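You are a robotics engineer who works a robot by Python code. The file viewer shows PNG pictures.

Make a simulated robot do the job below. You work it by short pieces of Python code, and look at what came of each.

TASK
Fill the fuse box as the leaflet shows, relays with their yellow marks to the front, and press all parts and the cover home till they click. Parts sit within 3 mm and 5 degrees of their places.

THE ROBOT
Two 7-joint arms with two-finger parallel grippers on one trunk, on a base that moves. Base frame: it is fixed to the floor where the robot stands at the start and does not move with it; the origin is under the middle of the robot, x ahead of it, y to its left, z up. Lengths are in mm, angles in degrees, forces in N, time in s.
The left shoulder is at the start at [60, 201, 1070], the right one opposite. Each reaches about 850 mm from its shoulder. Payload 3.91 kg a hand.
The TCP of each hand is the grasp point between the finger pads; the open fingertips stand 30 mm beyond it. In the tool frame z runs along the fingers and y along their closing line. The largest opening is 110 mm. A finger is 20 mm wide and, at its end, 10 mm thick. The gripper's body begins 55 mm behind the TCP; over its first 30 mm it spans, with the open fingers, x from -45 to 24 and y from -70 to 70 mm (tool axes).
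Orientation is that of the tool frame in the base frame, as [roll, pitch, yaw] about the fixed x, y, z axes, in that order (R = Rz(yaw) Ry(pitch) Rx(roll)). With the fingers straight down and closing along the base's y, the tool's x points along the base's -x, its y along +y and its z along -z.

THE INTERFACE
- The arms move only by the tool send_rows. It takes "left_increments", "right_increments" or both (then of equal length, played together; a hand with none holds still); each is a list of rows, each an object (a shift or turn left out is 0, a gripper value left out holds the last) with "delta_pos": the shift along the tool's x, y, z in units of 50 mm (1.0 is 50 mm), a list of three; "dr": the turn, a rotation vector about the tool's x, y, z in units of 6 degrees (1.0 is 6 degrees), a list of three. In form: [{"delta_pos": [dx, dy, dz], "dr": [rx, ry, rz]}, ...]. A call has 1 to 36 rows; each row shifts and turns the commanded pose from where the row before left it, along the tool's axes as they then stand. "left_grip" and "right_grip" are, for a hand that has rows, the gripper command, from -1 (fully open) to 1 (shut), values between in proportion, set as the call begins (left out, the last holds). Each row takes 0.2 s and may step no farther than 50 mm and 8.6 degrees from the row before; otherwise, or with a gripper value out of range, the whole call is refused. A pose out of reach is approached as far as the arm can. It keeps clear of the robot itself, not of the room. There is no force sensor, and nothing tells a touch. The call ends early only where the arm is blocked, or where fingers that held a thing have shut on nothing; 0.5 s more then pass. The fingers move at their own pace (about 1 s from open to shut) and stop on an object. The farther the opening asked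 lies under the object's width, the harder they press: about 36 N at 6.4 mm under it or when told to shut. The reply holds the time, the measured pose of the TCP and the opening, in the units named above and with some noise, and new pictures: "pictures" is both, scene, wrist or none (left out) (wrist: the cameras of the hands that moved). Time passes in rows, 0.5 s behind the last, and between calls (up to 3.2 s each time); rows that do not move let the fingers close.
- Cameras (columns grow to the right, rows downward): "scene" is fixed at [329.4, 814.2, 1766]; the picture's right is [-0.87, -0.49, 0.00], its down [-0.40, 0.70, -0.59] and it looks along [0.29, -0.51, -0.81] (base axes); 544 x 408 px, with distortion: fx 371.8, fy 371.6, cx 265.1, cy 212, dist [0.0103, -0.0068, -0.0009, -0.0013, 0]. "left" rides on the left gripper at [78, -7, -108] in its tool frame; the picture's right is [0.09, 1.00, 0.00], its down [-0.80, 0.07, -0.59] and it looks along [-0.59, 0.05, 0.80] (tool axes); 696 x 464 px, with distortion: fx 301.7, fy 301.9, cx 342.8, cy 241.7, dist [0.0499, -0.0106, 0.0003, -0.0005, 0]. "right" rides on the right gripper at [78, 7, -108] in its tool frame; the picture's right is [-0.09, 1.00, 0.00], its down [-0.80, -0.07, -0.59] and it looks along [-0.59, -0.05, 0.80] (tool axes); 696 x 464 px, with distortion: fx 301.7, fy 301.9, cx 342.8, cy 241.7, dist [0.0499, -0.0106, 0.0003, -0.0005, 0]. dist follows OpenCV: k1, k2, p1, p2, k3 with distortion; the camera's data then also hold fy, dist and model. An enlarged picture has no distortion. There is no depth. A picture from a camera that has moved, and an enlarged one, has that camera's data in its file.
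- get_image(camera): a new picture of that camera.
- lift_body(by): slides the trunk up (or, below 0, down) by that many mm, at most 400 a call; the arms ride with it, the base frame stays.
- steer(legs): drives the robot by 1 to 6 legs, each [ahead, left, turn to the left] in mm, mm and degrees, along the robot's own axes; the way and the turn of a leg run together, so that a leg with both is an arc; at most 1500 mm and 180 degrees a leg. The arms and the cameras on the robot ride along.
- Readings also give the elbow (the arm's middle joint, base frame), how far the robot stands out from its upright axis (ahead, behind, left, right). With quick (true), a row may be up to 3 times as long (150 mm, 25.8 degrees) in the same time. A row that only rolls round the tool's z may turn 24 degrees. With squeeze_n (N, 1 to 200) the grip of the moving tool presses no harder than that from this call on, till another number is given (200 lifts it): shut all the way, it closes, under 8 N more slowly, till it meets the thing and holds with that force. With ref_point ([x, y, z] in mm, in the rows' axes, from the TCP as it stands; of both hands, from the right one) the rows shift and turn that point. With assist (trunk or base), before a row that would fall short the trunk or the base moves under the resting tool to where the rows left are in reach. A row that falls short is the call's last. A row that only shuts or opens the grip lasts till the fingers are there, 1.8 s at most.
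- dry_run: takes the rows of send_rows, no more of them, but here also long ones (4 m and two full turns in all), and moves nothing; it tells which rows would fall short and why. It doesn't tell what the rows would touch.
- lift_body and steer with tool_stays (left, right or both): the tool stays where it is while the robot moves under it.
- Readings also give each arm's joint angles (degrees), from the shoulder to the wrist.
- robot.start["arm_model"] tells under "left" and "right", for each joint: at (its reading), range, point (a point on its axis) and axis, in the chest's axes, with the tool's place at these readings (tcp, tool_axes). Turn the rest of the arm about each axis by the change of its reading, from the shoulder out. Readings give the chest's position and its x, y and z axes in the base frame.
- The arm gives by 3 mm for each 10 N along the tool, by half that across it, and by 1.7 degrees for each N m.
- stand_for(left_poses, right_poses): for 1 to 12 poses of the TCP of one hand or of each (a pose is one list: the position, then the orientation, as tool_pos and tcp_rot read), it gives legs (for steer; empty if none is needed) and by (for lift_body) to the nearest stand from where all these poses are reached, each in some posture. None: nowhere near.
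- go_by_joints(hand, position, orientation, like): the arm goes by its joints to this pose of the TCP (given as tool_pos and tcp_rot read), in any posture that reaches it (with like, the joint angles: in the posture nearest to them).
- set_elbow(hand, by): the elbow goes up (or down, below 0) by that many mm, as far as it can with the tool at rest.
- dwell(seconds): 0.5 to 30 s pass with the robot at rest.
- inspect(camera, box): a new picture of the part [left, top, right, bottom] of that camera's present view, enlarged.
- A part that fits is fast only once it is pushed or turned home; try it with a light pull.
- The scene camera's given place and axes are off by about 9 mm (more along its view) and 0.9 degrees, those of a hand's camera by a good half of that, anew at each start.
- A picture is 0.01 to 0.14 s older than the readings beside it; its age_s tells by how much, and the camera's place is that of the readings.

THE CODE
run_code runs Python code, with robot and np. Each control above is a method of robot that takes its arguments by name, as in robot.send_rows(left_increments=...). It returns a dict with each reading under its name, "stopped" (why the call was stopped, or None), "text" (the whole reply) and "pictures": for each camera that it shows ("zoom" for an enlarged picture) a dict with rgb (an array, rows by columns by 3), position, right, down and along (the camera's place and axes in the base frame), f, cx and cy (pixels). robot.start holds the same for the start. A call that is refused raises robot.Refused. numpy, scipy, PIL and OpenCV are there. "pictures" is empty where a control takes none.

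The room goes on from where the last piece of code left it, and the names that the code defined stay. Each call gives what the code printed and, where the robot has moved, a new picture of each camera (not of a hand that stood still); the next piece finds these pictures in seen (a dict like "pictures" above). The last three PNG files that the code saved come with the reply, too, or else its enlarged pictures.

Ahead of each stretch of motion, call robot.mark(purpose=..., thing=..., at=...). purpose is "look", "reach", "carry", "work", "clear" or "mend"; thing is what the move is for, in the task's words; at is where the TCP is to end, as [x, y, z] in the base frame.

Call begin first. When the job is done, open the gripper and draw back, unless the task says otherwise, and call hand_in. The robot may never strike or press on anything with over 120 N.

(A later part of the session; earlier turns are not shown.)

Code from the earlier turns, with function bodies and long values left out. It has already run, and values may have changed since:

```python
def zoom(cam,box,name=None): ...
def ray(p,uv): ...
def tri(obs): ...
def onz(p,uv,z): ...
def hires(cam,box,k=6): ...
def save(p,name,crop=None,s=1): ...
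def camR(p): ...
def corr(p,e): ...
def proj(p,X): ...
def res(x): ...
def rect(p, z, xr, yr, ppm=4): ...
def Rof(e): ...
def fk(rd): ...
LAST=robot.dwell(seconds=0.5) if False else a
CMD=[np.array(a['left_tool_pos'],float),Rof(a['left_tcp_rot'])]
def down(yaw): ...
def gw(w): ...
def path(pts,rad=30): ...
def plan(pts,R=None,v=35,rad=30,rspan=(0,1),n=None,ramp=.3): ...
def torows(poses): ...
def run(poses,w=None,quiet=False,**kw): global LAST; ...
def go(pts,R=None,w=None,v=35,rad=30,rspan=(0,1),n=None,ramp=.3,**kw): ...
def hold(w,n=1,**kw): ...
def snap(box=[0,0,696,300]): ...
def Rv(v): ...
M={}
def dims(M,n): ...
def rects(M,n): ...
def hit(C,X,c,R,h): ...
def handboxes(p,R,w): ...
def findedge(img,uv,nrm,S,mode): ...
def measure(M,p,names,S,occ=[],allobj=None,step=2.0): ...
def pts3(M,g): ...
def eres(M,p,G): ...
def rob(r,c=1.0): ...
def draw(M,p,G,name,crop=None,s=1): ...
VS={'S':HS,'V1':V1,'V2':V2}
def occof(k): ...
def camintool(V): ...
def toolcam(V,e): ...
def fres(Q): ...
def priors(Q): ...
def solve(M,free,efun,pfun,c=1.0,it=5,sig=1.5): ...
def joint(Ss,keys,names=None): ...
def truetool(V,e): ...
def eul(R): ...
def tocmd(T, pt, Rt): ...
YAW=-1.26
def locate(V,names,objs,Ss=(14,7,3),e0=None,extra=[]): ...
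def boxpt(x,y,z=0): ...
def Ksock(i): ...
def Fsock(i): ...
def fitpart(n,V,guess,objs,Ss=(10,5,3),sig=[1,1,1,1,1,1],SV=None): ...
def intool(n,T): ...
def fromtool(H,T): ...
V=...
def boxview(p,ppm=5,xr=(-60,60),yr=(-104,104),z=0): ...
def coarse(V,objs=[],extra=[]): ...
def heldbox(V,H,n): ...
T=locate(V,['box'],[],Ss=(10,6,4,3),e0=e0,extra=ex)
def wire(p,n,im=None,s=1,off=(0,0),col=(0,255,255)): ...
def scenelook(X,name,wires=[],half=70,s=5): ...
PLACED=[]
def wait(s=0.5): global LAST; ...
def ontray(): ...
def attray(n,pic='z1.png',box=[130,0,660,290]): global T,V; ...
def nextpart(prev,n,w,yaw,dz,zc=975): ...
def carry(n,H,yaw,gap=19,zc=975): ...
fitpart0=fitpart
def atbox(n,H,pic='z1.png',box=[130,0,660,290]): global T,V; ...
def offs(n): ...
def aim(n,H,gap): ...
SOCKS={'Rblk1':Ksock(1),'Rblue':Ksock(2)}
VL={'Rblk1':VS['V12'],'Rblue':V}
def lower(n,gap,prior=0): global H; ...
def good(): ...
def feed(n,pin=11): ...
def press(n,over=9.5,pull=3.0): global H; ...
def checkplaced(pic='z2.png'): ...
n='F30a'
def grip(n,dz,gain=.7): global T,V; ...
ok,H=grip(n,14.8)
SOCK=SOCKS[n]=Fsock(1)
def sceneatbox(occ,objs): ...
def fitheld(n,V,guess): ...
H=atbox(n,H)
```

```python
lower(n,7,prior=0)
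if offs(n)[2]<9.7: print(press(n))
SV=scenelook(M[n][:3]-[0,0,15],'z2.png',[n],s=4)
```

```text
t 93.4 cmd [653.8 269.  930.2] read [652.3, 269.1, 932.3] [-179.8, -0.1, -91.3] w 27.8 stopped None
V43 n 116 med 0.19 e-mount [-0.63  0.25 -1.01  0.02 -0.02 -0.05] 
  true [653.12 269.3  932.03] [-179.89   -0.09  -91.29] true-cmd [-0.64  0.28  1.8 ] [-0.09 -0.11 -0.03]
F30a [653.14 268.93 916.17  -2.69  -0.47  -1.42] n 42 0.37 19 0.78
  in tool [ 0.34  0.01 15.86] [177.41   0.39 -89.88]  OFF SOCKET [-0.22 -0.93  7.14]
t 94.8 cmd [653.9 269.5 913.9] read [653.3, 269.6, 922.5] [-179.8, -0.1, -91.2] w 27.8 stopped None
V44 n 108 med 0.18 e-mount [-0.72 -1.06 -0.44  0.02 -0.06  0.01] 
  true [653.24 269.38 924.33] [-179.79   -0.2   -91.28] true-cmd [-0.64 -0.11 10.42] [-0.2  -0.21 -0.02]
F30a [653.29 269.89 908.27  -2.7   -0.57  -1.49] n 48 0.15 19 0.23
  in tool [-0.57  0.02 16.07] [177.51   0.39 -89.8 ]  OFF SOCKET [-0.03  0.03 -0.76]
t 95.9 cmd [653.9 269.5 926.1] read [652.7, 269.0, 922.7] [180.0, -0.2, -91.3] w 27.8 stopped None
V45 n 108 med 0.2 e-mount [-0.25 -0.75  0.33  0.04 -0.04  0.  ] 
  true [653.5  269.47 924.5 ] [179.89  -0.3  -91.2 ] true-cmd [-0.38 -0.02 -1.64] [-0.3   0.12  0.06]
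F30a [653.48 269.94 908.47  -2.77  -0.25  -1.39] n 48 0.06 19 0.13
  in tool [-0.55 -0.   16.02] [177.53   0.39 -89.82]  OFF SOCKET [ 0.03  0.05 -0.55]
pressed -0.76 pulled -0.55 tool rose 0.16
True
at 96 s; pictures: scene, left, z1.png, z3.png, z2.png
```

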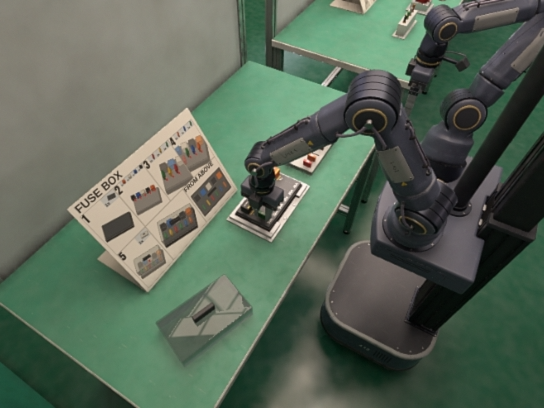

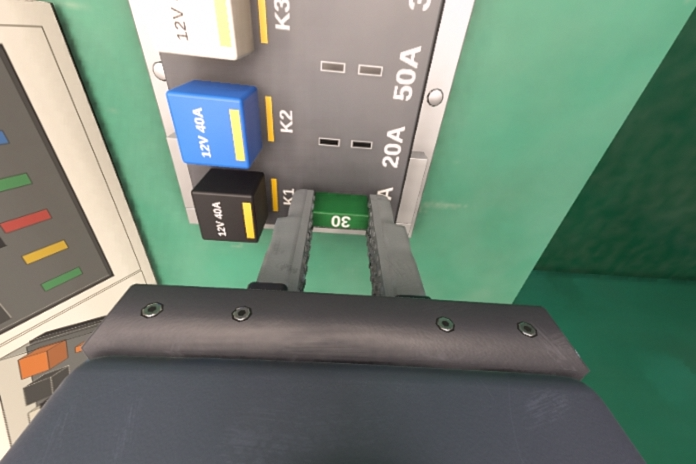

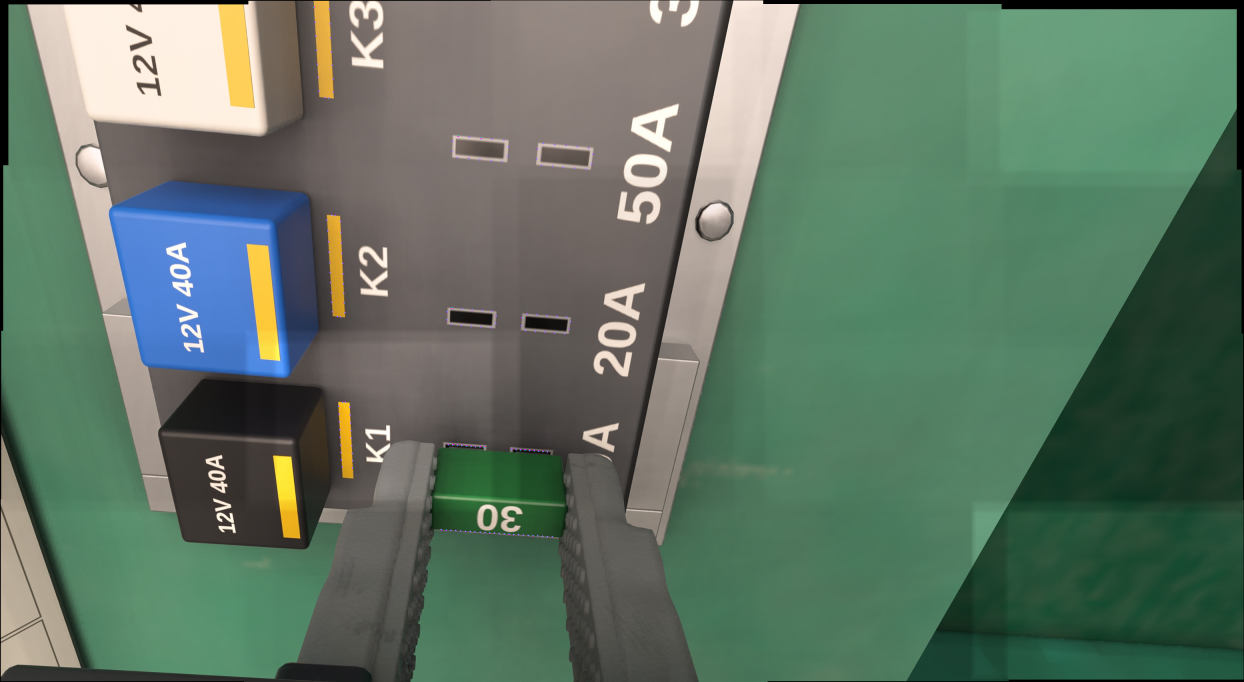

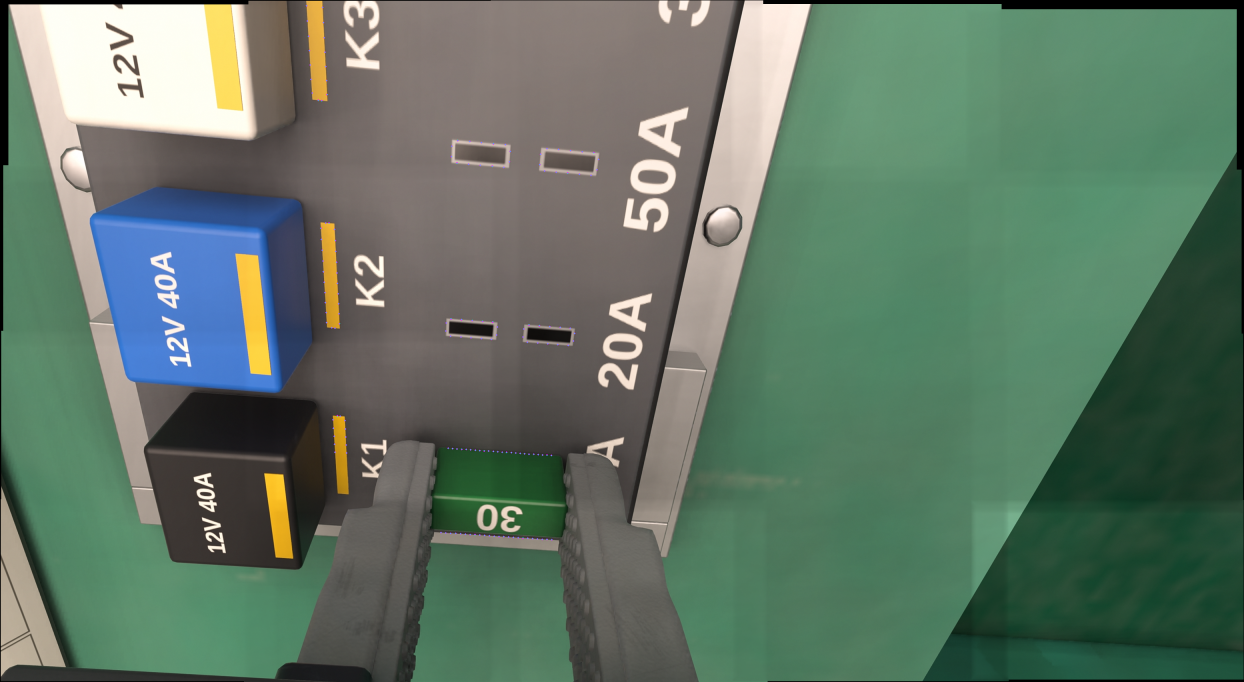

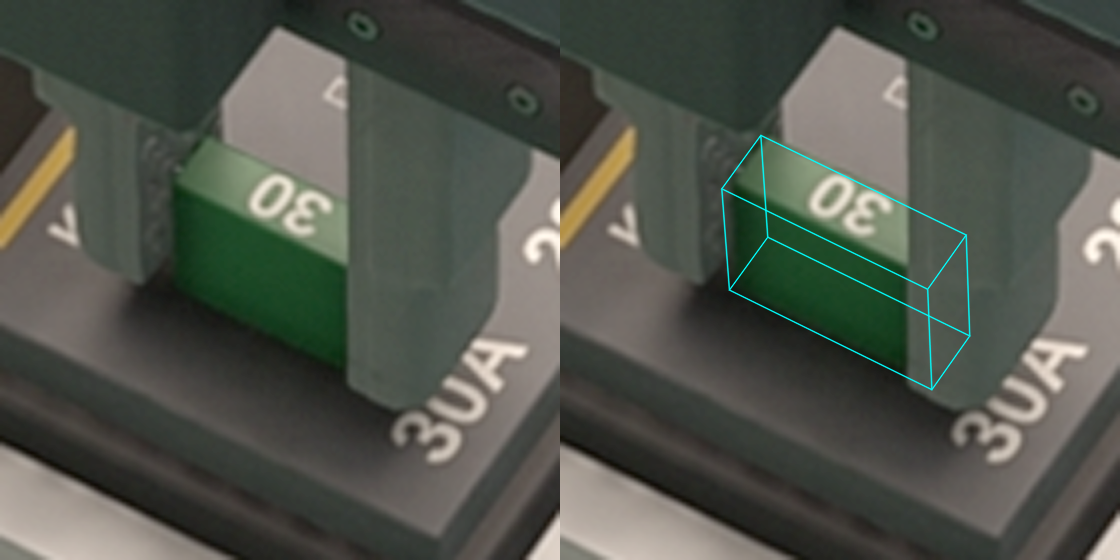

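```python
def textc(V):
    im=V['rgb'][1240:1350,1160:1340].astype(float);m=(im.min(2)>130);ys,xs=np.nonzero(m);return xs.mean().round(1),ys.mean().round(1),m.sum()
save(np.hstack([VS[k]['rgb'][1080:1400,1050:1450] for k in('V42','V43','V45')]),'z3.png')
M[n]=np.r_[SOCK+[0,0,21.9],0,0,YAW]
OFFT=np.array([-1.0,.2,1.2])
nextpart(n,'F20',40,-90,14.8);n='F20';attray(n);checkplaced()
```

```text
t 96.8 cmd [653.9 269.5 926.1] read [653.1, 270.7, 927.6] [-179.9, -0.1, -91.2] w 39.7 stopped None
t 101.6 cmd [ 632.7 -222.9  905. ] read [631.5, -223.5, 904.7] [-179.9, -0.1, -91.3] w 39.7 stopped None
V46 n 116 med 0.82 e-mount [ 0.46 -0.52 -0.02  0.04 -0.05 -0.16] 
  true [ 631.67 -222.42  906.42] [-179.96   -0.21  -91.2 ] true-cmd [-1.    0.52  1.37] [-0.21 -0.03  0.06]
  part in tool [ 0.27  0.   14.98] [-179.79   -0.04  -89.95]
box moved [-0.38  0.46  0.    0.    0.   -0.03]
Rblk1 off [ 0.09  0.19 -0.37] rot [-0.07 -0.    0.07]
Rblue off [ 0.15  0.02 -0.27] rot [-0.09  0.12 -0.23]
Rwht off [ 0.02  0.04 -0.09] rot [-0.06  0.01  0.14]
Rblk2 off [ 0.09 -0.02 -0.43] rot [ 0.08  0.01 -0.14]
Rorg off [ 0.18 -0.13 -0.4 ] rot [-0.2   0.1  -0.04]
F30a off [-0.1   0.22 -0.61] rot [-0.07 -0.02 -0.07]
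at 102 s; pictures: scene, left, z3.png, z1.png, z2.png
```

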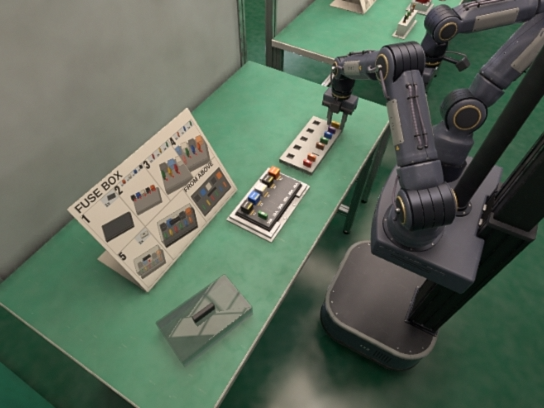

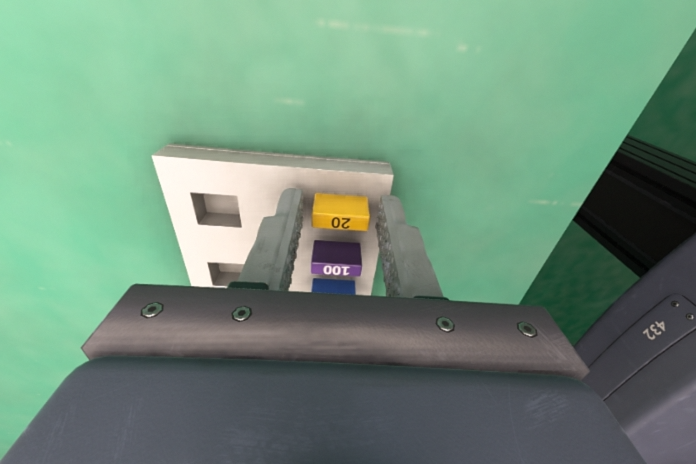

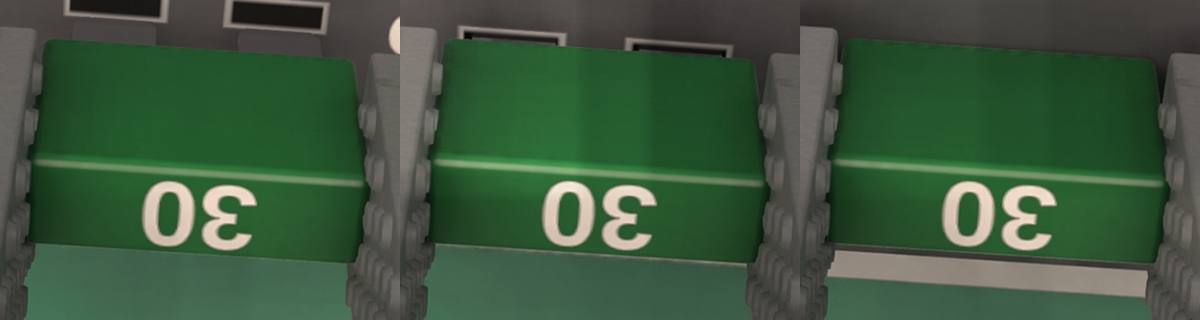

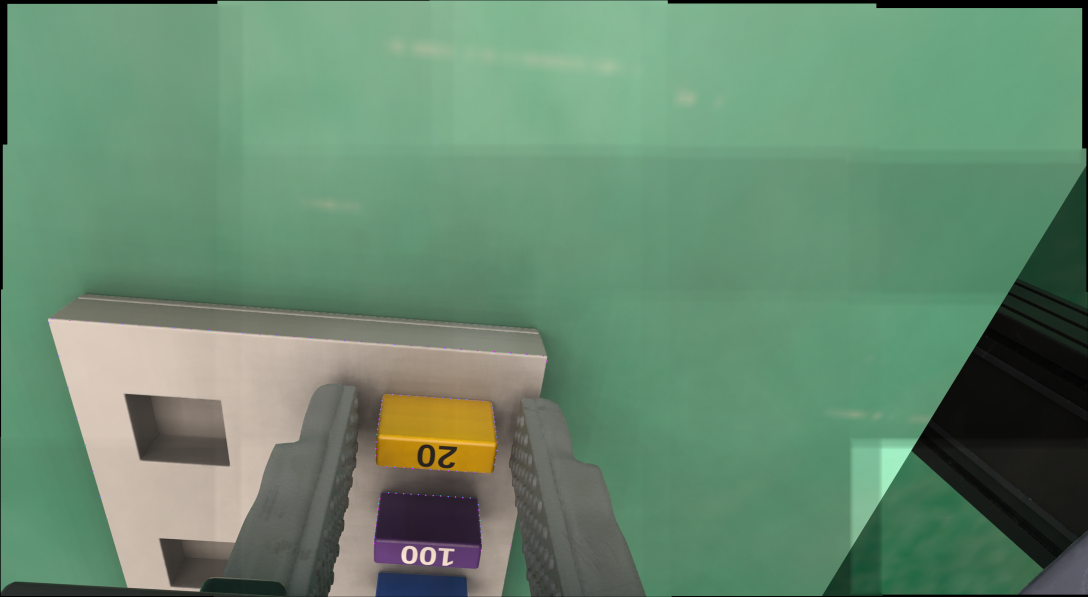

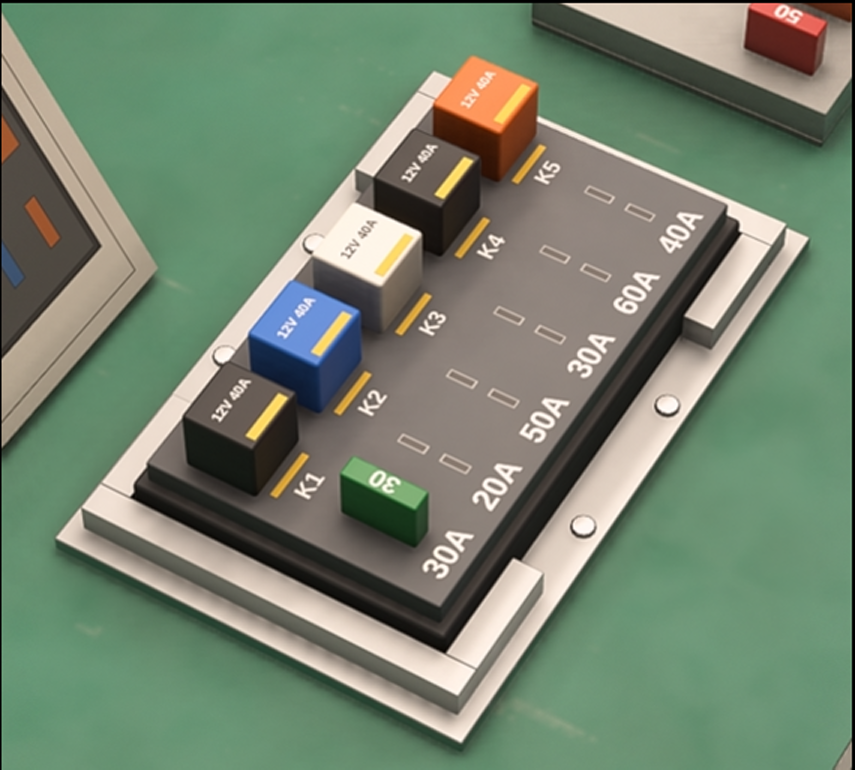

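```python
def fitheld(n,V,guess):
    T=V['T'];M[n]=guess.copy();h=intool(n,T);h[0][1]=0;guess=fromtool(h,T);M[n]=guess.copy()
    p=corr(V,M['e'+V['k']]);occ=handboxes(*T,V['rd']['left_width']);ps=sceneatbox(occ,PLACED+[n])
    for S_ in(5,3):
        G=measure(M,p,[n],S_,occ,allobj=PLACED,step=1);G2=measure(M,ps,[n],2.5,occ,allobj=PLACED,step=1)
        sd=solve(M,{n:None},lambda Q:np.r_[eres(Q,p,G),eres(Q,ps,G2)],lambda Q:(Q[n]-guess)/[.05,.4,.4,.4,.05,.3],c=.7,it=2)
    e=eres(M,p,G);e2=eres(M,ps,G2)
    print(n,M[n].round(2),'n',len(e),np.median(abs(e)).round(2),len(e2),np.median(abs(e2)).round(2) if len(e2) else '')
    assert len(e)>25,'part not where expected'
    return G,G2
def feed(n,pin=12.5):
    lower(n,pin+2.5,prior=.6)
    if not good(): return False
    if np.linalg.norm(offs(n)[:2])>1.5: lower(n,pin+.5)
    lower(n,7,prior=.1)
    return good() and offs(n)[2]<9.7
def dofuse(n,i):
    global H,SOCK
    ok,H=grip(n,14.8);SOCK=SOCKS[n]=Fsock(i)
    if not ok: return False
    carry(n,H,-90,gap=23,zc=972);H=atbox(n,H)
    return good() and np.linalg.norm(offs(n)[:2])<3.2 and feed(n) and press(n)
OFFB=np.array([-.5,.3,1.3])
if dofuse(n,2):
    nextpart(n,'F50',40,-90,14.8,zc=968);n='F50';attray(n);checkplaced()
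```

```text
t 102.4 cmd [ 632.7 -222.9  905. ] read [629.7, -223.7, 904.5] [179.9, 0.0, -91.3] w 27.7 stopped None
V47 n 60 med 0.18 e-mount [ 0.08  0.43  0.23  0.02 -0.03 -0.02] 
  true [ 631.3  -222.95  905.79] [179.94  -0.14 -91.27] true-cmd [-1.38 -0.    0.74] [-0.14  0.07 -0.01]
F20 [ 631.68 -222.46  891.46   -0.48    0.11   -1.24] sd [1.   0.12 0.15 0.2  0.82 0.51] n 47 0.2 0 
  held [-0.53 -0.39 14.33] [179.65  -0.04 -90.03]
t 108.2 cmd [652.9 236.  945.1] read [649.8, 237.6, 944.5] [179.9, -0.1, -91.3] w 27.7 stopped None
V48 n 139 med 0.19 e-mount [-0.36 -0.25  0.57  0.02 -0.01 -0.06] 
  true [650.11 237.6  945.79] [179.92  -0.15 -91.19] true-cmd [-2.82  1.6   0.71] [-0.15  0.08  0.07]
F20 [650.1  238.19 931.46  -0.56   0.12  -1.11] n 48 0.05 20 0.07
  in tool [-0.63  0.   14.33] [179.6   -0.04 -90.07]  OFF SOCKET [-2.78  1.16 22.41]
t 109.6 cmd [654.3 235.3 937.3] read [652.6, 237.2, 937.5] [-180.0, 0.7, -91.2] w 27.7 stopped None
V49 n 130 med 0.27 e-mount [-0.69 -0.37 -1.17  0.07 -0.01 -0.09] 
  true [652.13 236.58 938.67] [-179.99    0.48  -91.2 ] true-cmd [-2.2   1.24  1.35] [ 0.04 -0.02  0.06]
F20 [652.15 237.17 924.58   0.18   0.02  -1.12] n 48 0.08 20 0.22
  in tool [-0.47 -0.   14.09] [179.69  -0.04 -90.08]  OFF SOCKET [-0.69  0.42 15.53]
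t 110.8 cmd [654.9 235.  928.8] read [651.8, 235.6, 930.3] [-179.9, 0.7, -91.2] w 27.7 stopped None
V50 n 112 med 0.18 e-mount [-0.72  0.54 -0.43  0.02  0.02 -0.12] 
  true [653.   235.81 931.94] [180.     0.56 -91.24] true-cmd [-1.86  0.81  3.15] [ 0.12 -0.01  0.02]
F20 [653.01 236.45 917.8    0.31   0.04  -1.17] n 48 0.09 18 0.14
  in tool [-0.5   0.   14.15] [179.75  -0.04 -90.06]  OFF SOCKET [ 0.17 -0.25  8.75]
t 112.2 cmd [654.8 235.1 912.2] read [652.8, 235.2, 921.3] [-179.9, 0.7, -91.2] w 27.7 stopped None
V51 n 106 med 0.17 e-mount [-0.7  -0.93  0.31  0.03 -0.01 -0.09] 
  true [653.03 235.82 922.89] [179.94   0.58 -91.24] true-cmd [-1.74  0.69 10.69] [0.14 0.05 0.02]
F20 [653.03 236.6  908.54   0.2    0.09  -1.16] n 48 0.06 20 0.14
  in tool [-0.64  0.   14.36] [179.62  -0.04 -90.07]  OFF SOCKET [ 0.16 -0.14 -0.51]
t 113.3 cmd [654.8 235.1 924.7] read [654.3, 236.6, 923.3] [179.8, 0.7, -91.3] w 27.7 stopped None
V52 n 108 med 0.46 e-mount [ 0.3  -1.18  1.88  0.11  0.13 -0.2 ] 
  true [653.14 236.05 923.35] [179.74   0.4  -91.07] true-cmd [-1.63  0.92 -1.34] [-0.04  0.26  0.19]
F20 [653.09 236.87 908.89  -0.06   0.3   -0.99] n 48 0.05 20 0.11
  in tool [-0.73  0.   14.47] [179.54  -0.03 -90.08]  OFF SOCKET [ 0.14  0.03 -0.16]
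pressed -0.51 pulled -0.16 tool rose 0.46
t 114.1 cmd [654.8 235.1 924.7] read [653.5, 236.4, 923.5] [179.8, 0.7, -91.3] w 39.9 stopped None
t 116.7 cmd [637.7   1.  905. ] read [636.0, 1.3, 904.2] [180.0, 0.2, -91.3] w 39.9 stopped None
V53 n 118 med 0.31 e-mount [ 0.18 -0.1  -0.81  0.04 -0.03 -0.09] 
  true [637.22   1.56 905.71] [179.98   0.16 -91.32] true-cmd [-0.45  0.59  0.66] [ 0.16  0.02 -0.06]
  part in tool [ 0.44  0.53 14.26] [179.84   0.02 -90.07]
box moved [-0.01  0.    0.    0.    0.   -0.01]
Rblk1 off [ 0.09  0.16 -0.33] rot [-0.05  0.01  0.08]
Rblue off [ 0.16 -0.   -0.24] rot [-0.08  0.13 -0.22]
Rwht off [ 0.02  0.01 -0.04] rot [-0.05  0.03  0.16]
Rblk2 off [ 0.09 -0.03 -0.4 ] rot [ 0.09  0.02 -0.12]
Rorg off [ 0.18 -0.15 -0.36] rot [-0.2   0.1  -0.03]
F30a off [-0.1   0.12 -0.44] rot [-0.02 -0.   -0.06]
F20 off [ 0.12  0.08 -0.22] rot [-0.   -0.01  0.06]
at 117 s; pictures: scene, left, z3.png, z1.png, z2.png
```

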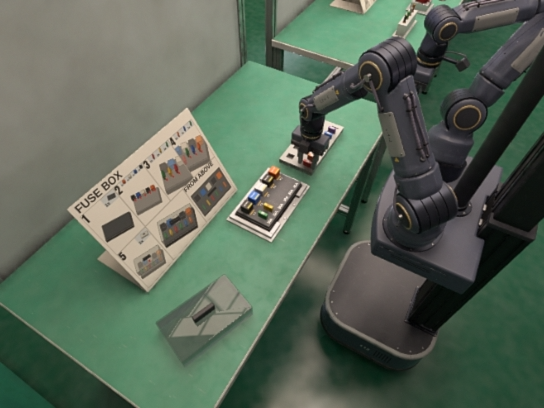

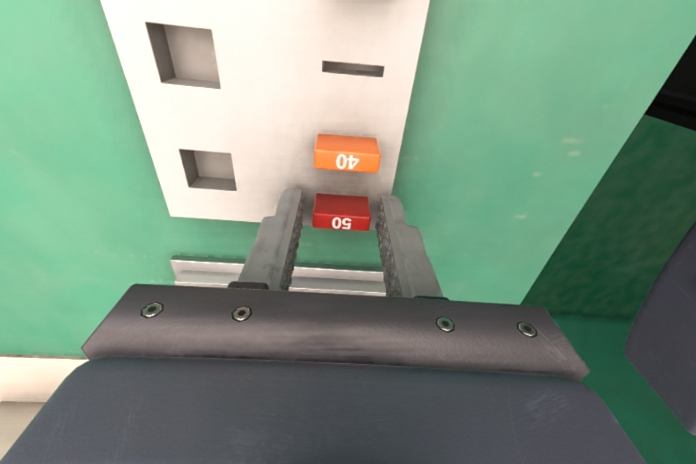

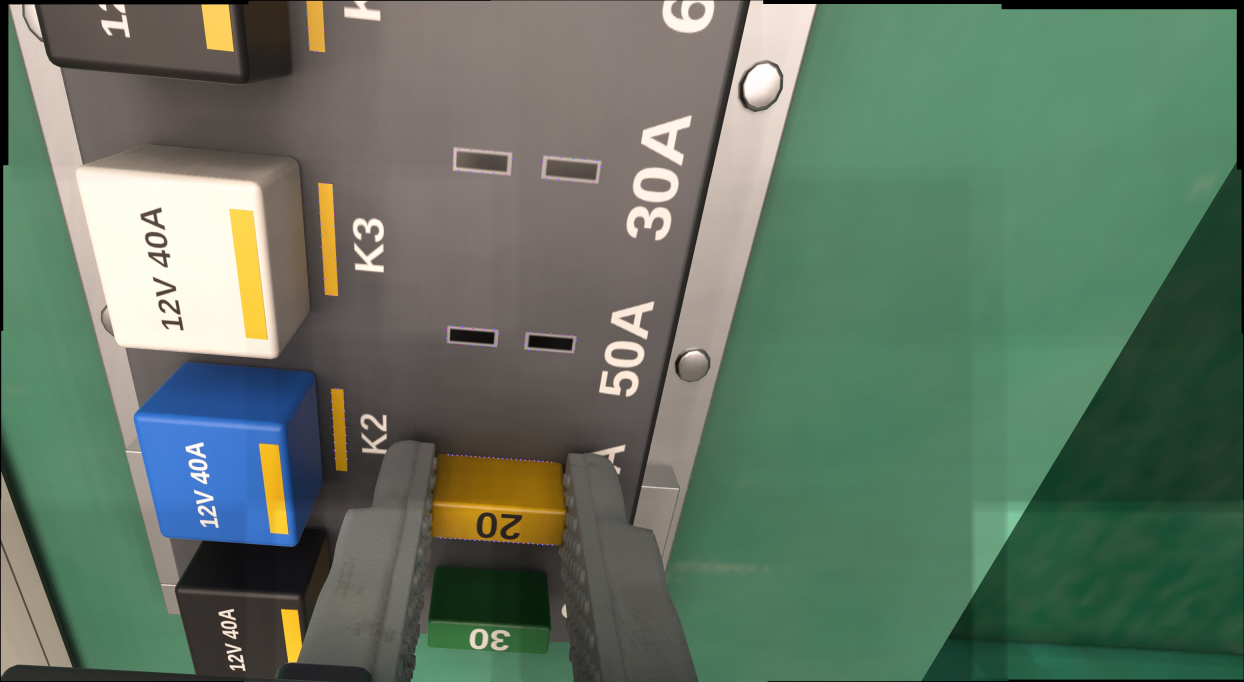

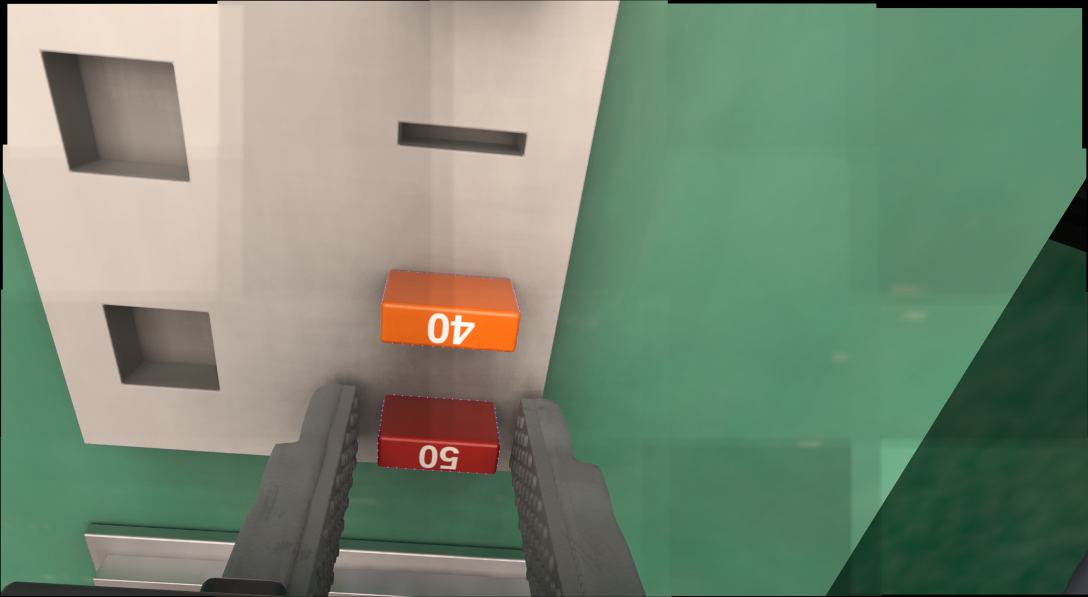

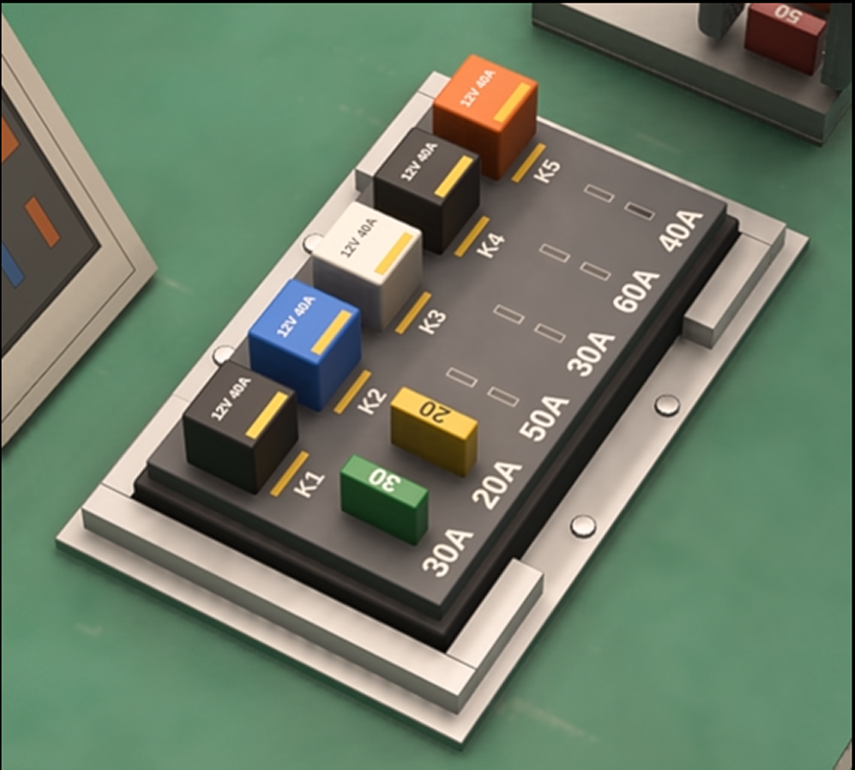

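```python
OFFB=np.array([-1.0,.6,1.3])
if dofuse(n,3):
    nextpart(n,'F30b',40,-90,14.8,zc=970);n='F30b';attray(n);checkplaced()
```

```text
t 117.9 cmd [637.7   1.  905. ] read [635.7, 1.7, 904.0] [180.0, 0.2, -91.3] w 27.7 stopped None
V54 n 74 med 0.18 e-mount [ 0.12 -0.19 -0.8   0.01 -0.03 -0.08] 
  true [636.98   2.   905.52] [179.91   0.21 -91.34] true-cmd [-0.69  1.02  0.48] [ 0.21  0.09 -0.08]
F50 [636.67   1.04 891.44   0.4    0.04  -1.31] sd [1.   0.12 0.15 0.18 0.81 0.5 ] n 48 0.03 0 
  held [ 1.01  0.27 14.08] [-179.81    0.05  -90.02]
t 120.9 cmd [653.4 205.2 944.8] read [651.7, 206.0, 942.4] [180.0, 0.2, -91.3] w 27.7 stopped None
V55 n 135 med 0.2 e-mount [-0.78  1.65 -0.47 -0.03  0.02 -0.14] 
  true [650.96 206.86 943.84] [179.98   0.13 -91.24] true-cmd [-2.47  1.63 -0.99] [0.13 0.02 0.02]
F50 [650.93 205.93 929.96  -0.3   -0.03  -1.18] n 48 0.18 19 0.05
  in tool [ 0.97  0.   13.89] [179.57   0.06 -90.06]  OFF SOCKET [-1.19  0.98 20.9 ]
t 122.4 cmd [653.7 204.9 937.6] read [651.2, 205.4, 936.7] [180.0, 0.2, -91.3] w 27.7 stopped None
V56 n 113 med 0.24 e-mount [ 0.17  0.16 -0.84  0.05 -0.01 -0.05] 
  true [651.33 206.55 938.06] [179.83   0.05 -91.25] true-cmd [-2.4   1.65  0.51] [0.06 0.17 0.01]
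F50 [651.27 205.53 924.32  -0.43   0.12  -1.19] n 48 0.06 19 0.09
  in tool [ 1.04 -0.   13.75] [179.52   0.06 -90.06]  OFF SOCKET [-0.92  0.53 15.26]
t 123.6 cmd [654.5 204.5 929.2] read [653.7, 206.3, 929.6] [179.9, 0.2, -91.3] w 27.7 stopped None
V57 n 104 med 0.19 e-mount [-1.47 -0.59  0.81  0.02 -0.05 -0.06] 
  true [652.59 205.85 931.01] [179.73   0.06 -91.19] true-cmd [-1.93  1.33  1.79] [0.06 0.27 0.07]
F50 [652.5  204.93 917.12  -0.51   0.21  -1.15] n 48 0.07 19 0.08
  in tool [ 0.94  0.   13.89] [179.43   0.06 -90.04]  OFF SOCKET [ 0.28 -0.1   8.06]
t 125.1 cmd [654.4 204.6 911.9] read [652.3, 204.1, 921.4] [-180.0, 0.2, -91.3] w 27.7 stopped None
V58 n 104 med 0.18 e-mount [ 0.18  0.56  0.27 -0.    0.05 -0.13] 
  true [652.42 205.78 922.6 ] [179.96   0.13 -91.26] true-cmd [-1.96  1.22 10.66] [0.13 0.03 0.  ]
F50 [652.39 205.02 908.51  -0.52  -0.02  -1.18] n 48 0.1 19 0.13
  in tool [ 0.79  0.   14.09] [179.35   0.06 -90.08]  OFF SOCKET [ 0.26 -0.01 -0.54]
t 126.3 cmd [654.4 204.6 924.4] read [653.8, 205.5, 922.1] [179.8, 0.3, -91.3] w 27.7 stopped None
V59 n 104 med 0.33 e-mount [ 0.94  0.41  0.28 -0.   -0.02 -0.03] 
  true [652.5  205.71 923.  ] [179.71   0.18 -91.26] true-cmd [-1.88  1.15 -1.4 ] [ 0.18  0.29 -0.  ]
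F50 [652.42 204.93 908.97  -0.48   0.24  -1.17] n 48 0.12 19 0.05
  in tool [ 0.83 -0.   14.03] [179.34   0.06 -90.1 ]  OFF SOCKET [ 0.18 -0.08 -0.08]
pressed -0.54 pulled -0.08 tool rose 0.4
t 127.1 cmd [654.4 204.6 924.4] read [651.7, 206.1, 922.9] [179.8, 0.0, -91.3] w 39.8 stopped None
t 130.7 cmd [ 634.8 -127.   905. ] read [631.9, -124.1, 905.4] [179.8, 0.0, -91.3] w 39.8 stopped None
V60 n 206 med 0.45 e-mount [ 0.25  0.6  -0.31  0.05 -0.08 -0.1 ] 
  true [ 631.8  -124.35  905.68] [179.83  -0.04 -91.31] true-cmd [-3.01  2.66  0.63] [-0.04  0.17 -0.05]
  part in tool [ 2.41 -2.11 14.23] [-179.96    0.17  -89.97]
box moved [ 0.21  0.47  0.    0.    0.   -0.05]
Rblk1 off [ 0.09  0.19 -0.36] rot [-0.06 -0.01  0.06]
Rblue off [ 0.16  0.02 -0.26] rot [-0.09  0.12 -0.25]
Rwht off [ 0.01  0.04 -0.09] rot [-0.05  0.    0.13]
Rblk2 off [ 0.09 -0.01 -0.43] rot [ 0.08  0.01 -0.14]
Rorg off [ 0.18 -0.13 -0.39] rot [-0.2   0.1  -0.05]
F30a off [-0.1   0.15 -0.49] rot [-0.02 -0.   -0.05]
F20 off [ 0.2   0.11 -0.27] rot [-0.   -0.01  0.03]
F50 off [-0.02  0.23 -0.35] rot [-0.24 -0.06 -0.09]
at 131 s; pictures: scene, left, z3.png, z1.png, z2.png
```

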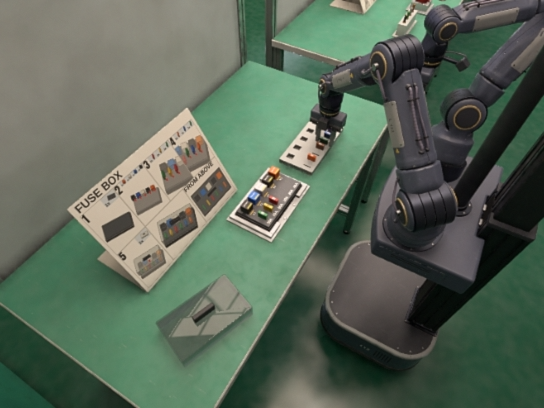

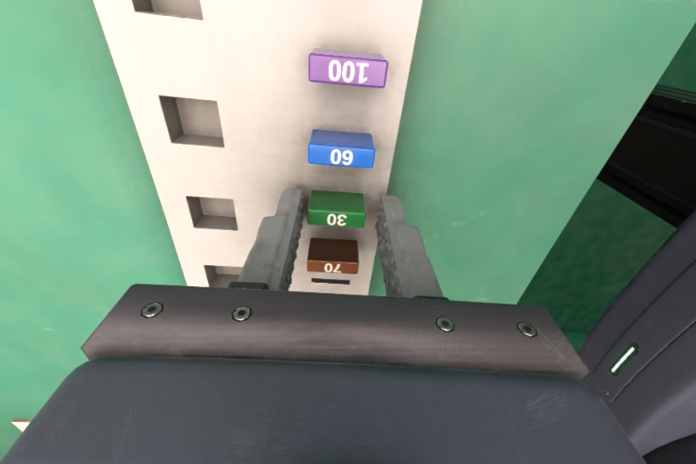

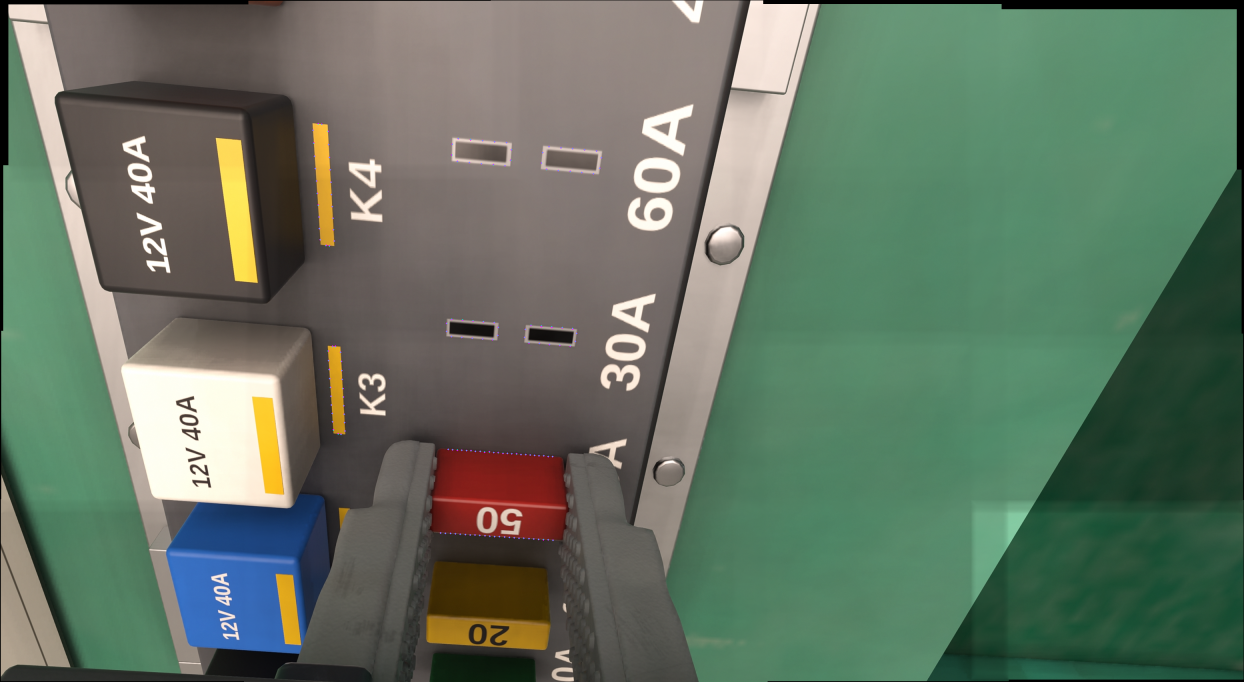

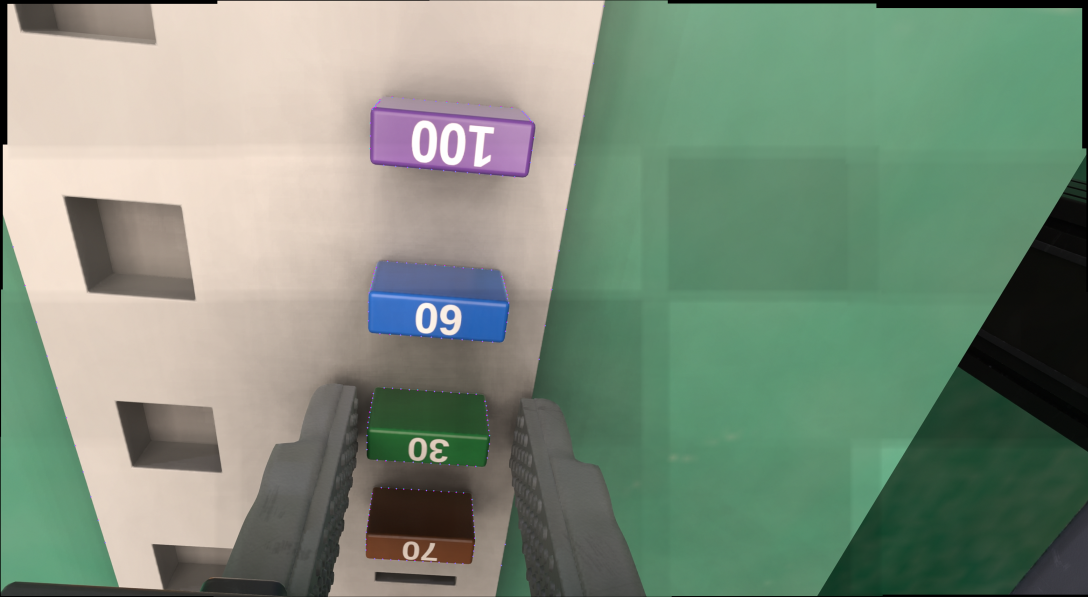

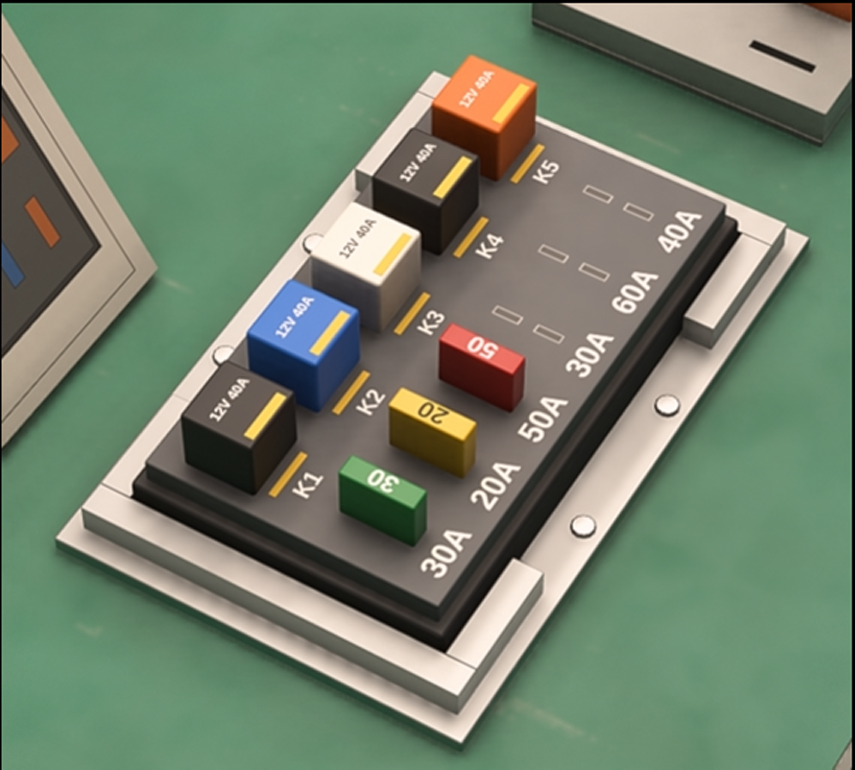

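```python
OFFT=np.array([-1.8,1.3,.7]);OFFB=np.array([-2.0,1.3,1.2])
if dofuse(n,4):
    nextpart(n,'F60',41,-90,14.8,zc=970);n='F60';attray(n);checkplaced()
```

```text
t 131.7 cmd [ 636.2 -128.7  905. ] read [632.5, -128.0, 906.0] [179.8, 0.1, -91.3] w 27.7 stopped None
V61 n 132 med 0.36 e-mount [ 0.21 -0.27 -0.47  0.02 -0.07 -0.06] 
  true [ 632.7  -126.49  906.02] [179.89  -0.01 -91.3 ] true-cmd [-3.51  2.25  0.97] [-0.01  0.11 -0.04]
F30b [ 633.81 -126.78  891.44    0.27   -0.18   -1.13] sd [1.   0.11 0.15 0.18 0.81 0.51] n 45 0.05 0 
  held [ 0.27 -1.14 14.57] [-179.72    0.29  -90.17]
t 135.9 cmd [652.3 171.8 945.4] read [649.5, 171.5, 946.4] [179.7, 0.1, -91.3] w 27.7 stopped None
V62 n 139 med 0.22 e-mount [-0.67 -0.22 -1.43  0.03 -0.   -0.11] 
  true [648.89 172.69 947.64] [179.69  -0.09 -91.2 ] true-cmd [-3.42  0.87  2.21] [-0.08  0.31  0.06]
F30b [648.8  172.49 933.18  -0.33   0.02  -1.02] n 48 0.21 36 0.25
  in tool [ 0.18  0.   14.46] [179.76   0.29 -90.17]  OFF SOCKET [-2.64 -0.47 24.12]
t 137.4 cmd [654.1 172.1 936.9] read [651.7, 173.7, 937.2] [179.7, 0.0, -91.3] w 27.7 stopped None
V63 n 121 med 0.3 e-mount [ 0.16 -1.03  0.05  0.08  0.02 -0.1 ] 
  true [651.5  174.08 938.04] [179.72  -0.03 -91.2 ] true-cmd [-2.6   2.01  1.13] [-0.02  0.28  0.06]
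F30b [651.43 173.87 923.66  -0.43  -0.01  -1.05] n 48 0.1 20 0.06
  in tool [ 0.21 -0.   14.38] [179.6    0.29 -90.15]  OFF SOCKET [-0.01  0.87 14.61]
t 138.5 cmd [654.  171.3 929.3] read [651.7, 173.5, 930.6] [179.8, 0.0, -91.3] w 27.7 stopped None
V64 n 106 med 0.23 e-mount [ 0.35 -0.11 -1.11  0.02  0.03 -0.1 ] 
  true [651.25 173.1  932.01] [179.72  -0.04 -91.23] true-cmd [-2.8   1.78  2.72] [-0.03  0.28  0.03]
F30b [651.17 172.91 917.62  -0.48  -0.01  -1.12] n 48 0.09 20 0.1
  in tool [ 0.19  0.   14.39] [179.56   0.29 -90.11]  OFF SOCKET [-0.26 -0.11  8.57]
t 139.8 cmd [654.2 171.4 912.4] read [651.7, 172.8, 922.0] [179.8, 0.1, -91.3] w 27.7 stopped None
V65 n 104 med 0.19 e-mount [ 0.58 -1.02  0.76  0.03  0.05 -0.1 ] 
  true [651.62 173.08 923.06] [179.84  -0.03 -91.23] true-cmd [-2.56  1.7  10.62] [-0.03  0.16  0.03]
F30b [651.58 172.96 908.6   -0.33  -0.13  -1.22] n 48 0.05 5 0.22
  in tool [ 0.11  0.   14.46] [179.7    0.29 -90.01]  OFF SOCKET [ 0.19 -0.   -0.45]
t 140.9 cmd [654.2 171.4 924.9] read [653.1, 172.4, 923.0] [179.6, 0.0, -91.3] w 27.7 stopped None
V66 n 104 med 0.3 e-mount [-0.34 -1.09 -0.9   0.06  0.03 -0.15] 
  true [651.84 173.12 923.26] [179.53  -0.13 -91.25] true-cmd [-2.34  1.74 -1.6 ] [-0.12  0.47  0.01]
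F30b [651.72 172.97 908.82  -0.4    0.18  -1.27] n 48 0.05 3 0.2
  in tool [ 0.13 -0.   14.44] [179.72   0.29 -89.98]  OFF SOCKET [ 0.2  -0.02 -0.23]
pressed -0.45 pulled -0.23 tool rose 0.2
t 141.8 cmd [654.2 171.4 924.9] read [651.0, 174.0, 923.9] [180.0, 0.3, -91.2] w 40.8 stopped None
t 145.8 cmd [ 634.9 -160.1  905.5] read [633.9, -155.3, 904.9] [180.0, 0.4, -91.2] w 40.8 stopped None
V67 n 118 med 0.34 e-mount [ 0.21 -0.7  -0.49  0.   -0.06 -0.01] 
  true [ 634.14 -155.17  905.54] [179.93   0.19 -91.25] true-cmd [-0.74  4.89 -0.  ] [0.19 0.06 0.01]
  part in tool [ 3.66  0.97 14.08] [179.81   0.07 -89.97]
box moved [0.38 0.61 0.   0.   0.   0.02]
Rblk1 off [ 0.09  0.18 -0.35] rot [-0.06  0.    0.07]
Rblue off [ 0.16  0.01 -0.25] rot [-0.09  0.13 -0.23]
Rwht off [ 0.02  0.04 -0.08] rot [-0.06 -0.01  0.12]
Rblk2 off [ 0.09 -0.02 -0.42] rot [ 0.08  0.02 -0.13]
Rorg off [ 0.18 -0.13 -0.38] rot [-0.2   0.1  -0.04]
F30a off [-0.11  0.14 -0.47] rot [-0.02  0.01 -0.03]
F20 off [ 0.22  0.1  -0.25] rot [-0.   -0.01  0.03]
F50 off [-0.    0.17 -0.27] rot [-0.21 -0.05 -0.09]
F30b off [-0.08  0.19 -0.38] rot [-0.21 -0.05 -0.16]
at 146 s; pictures: scene, left, z3.png, z1.png, z2.png
```

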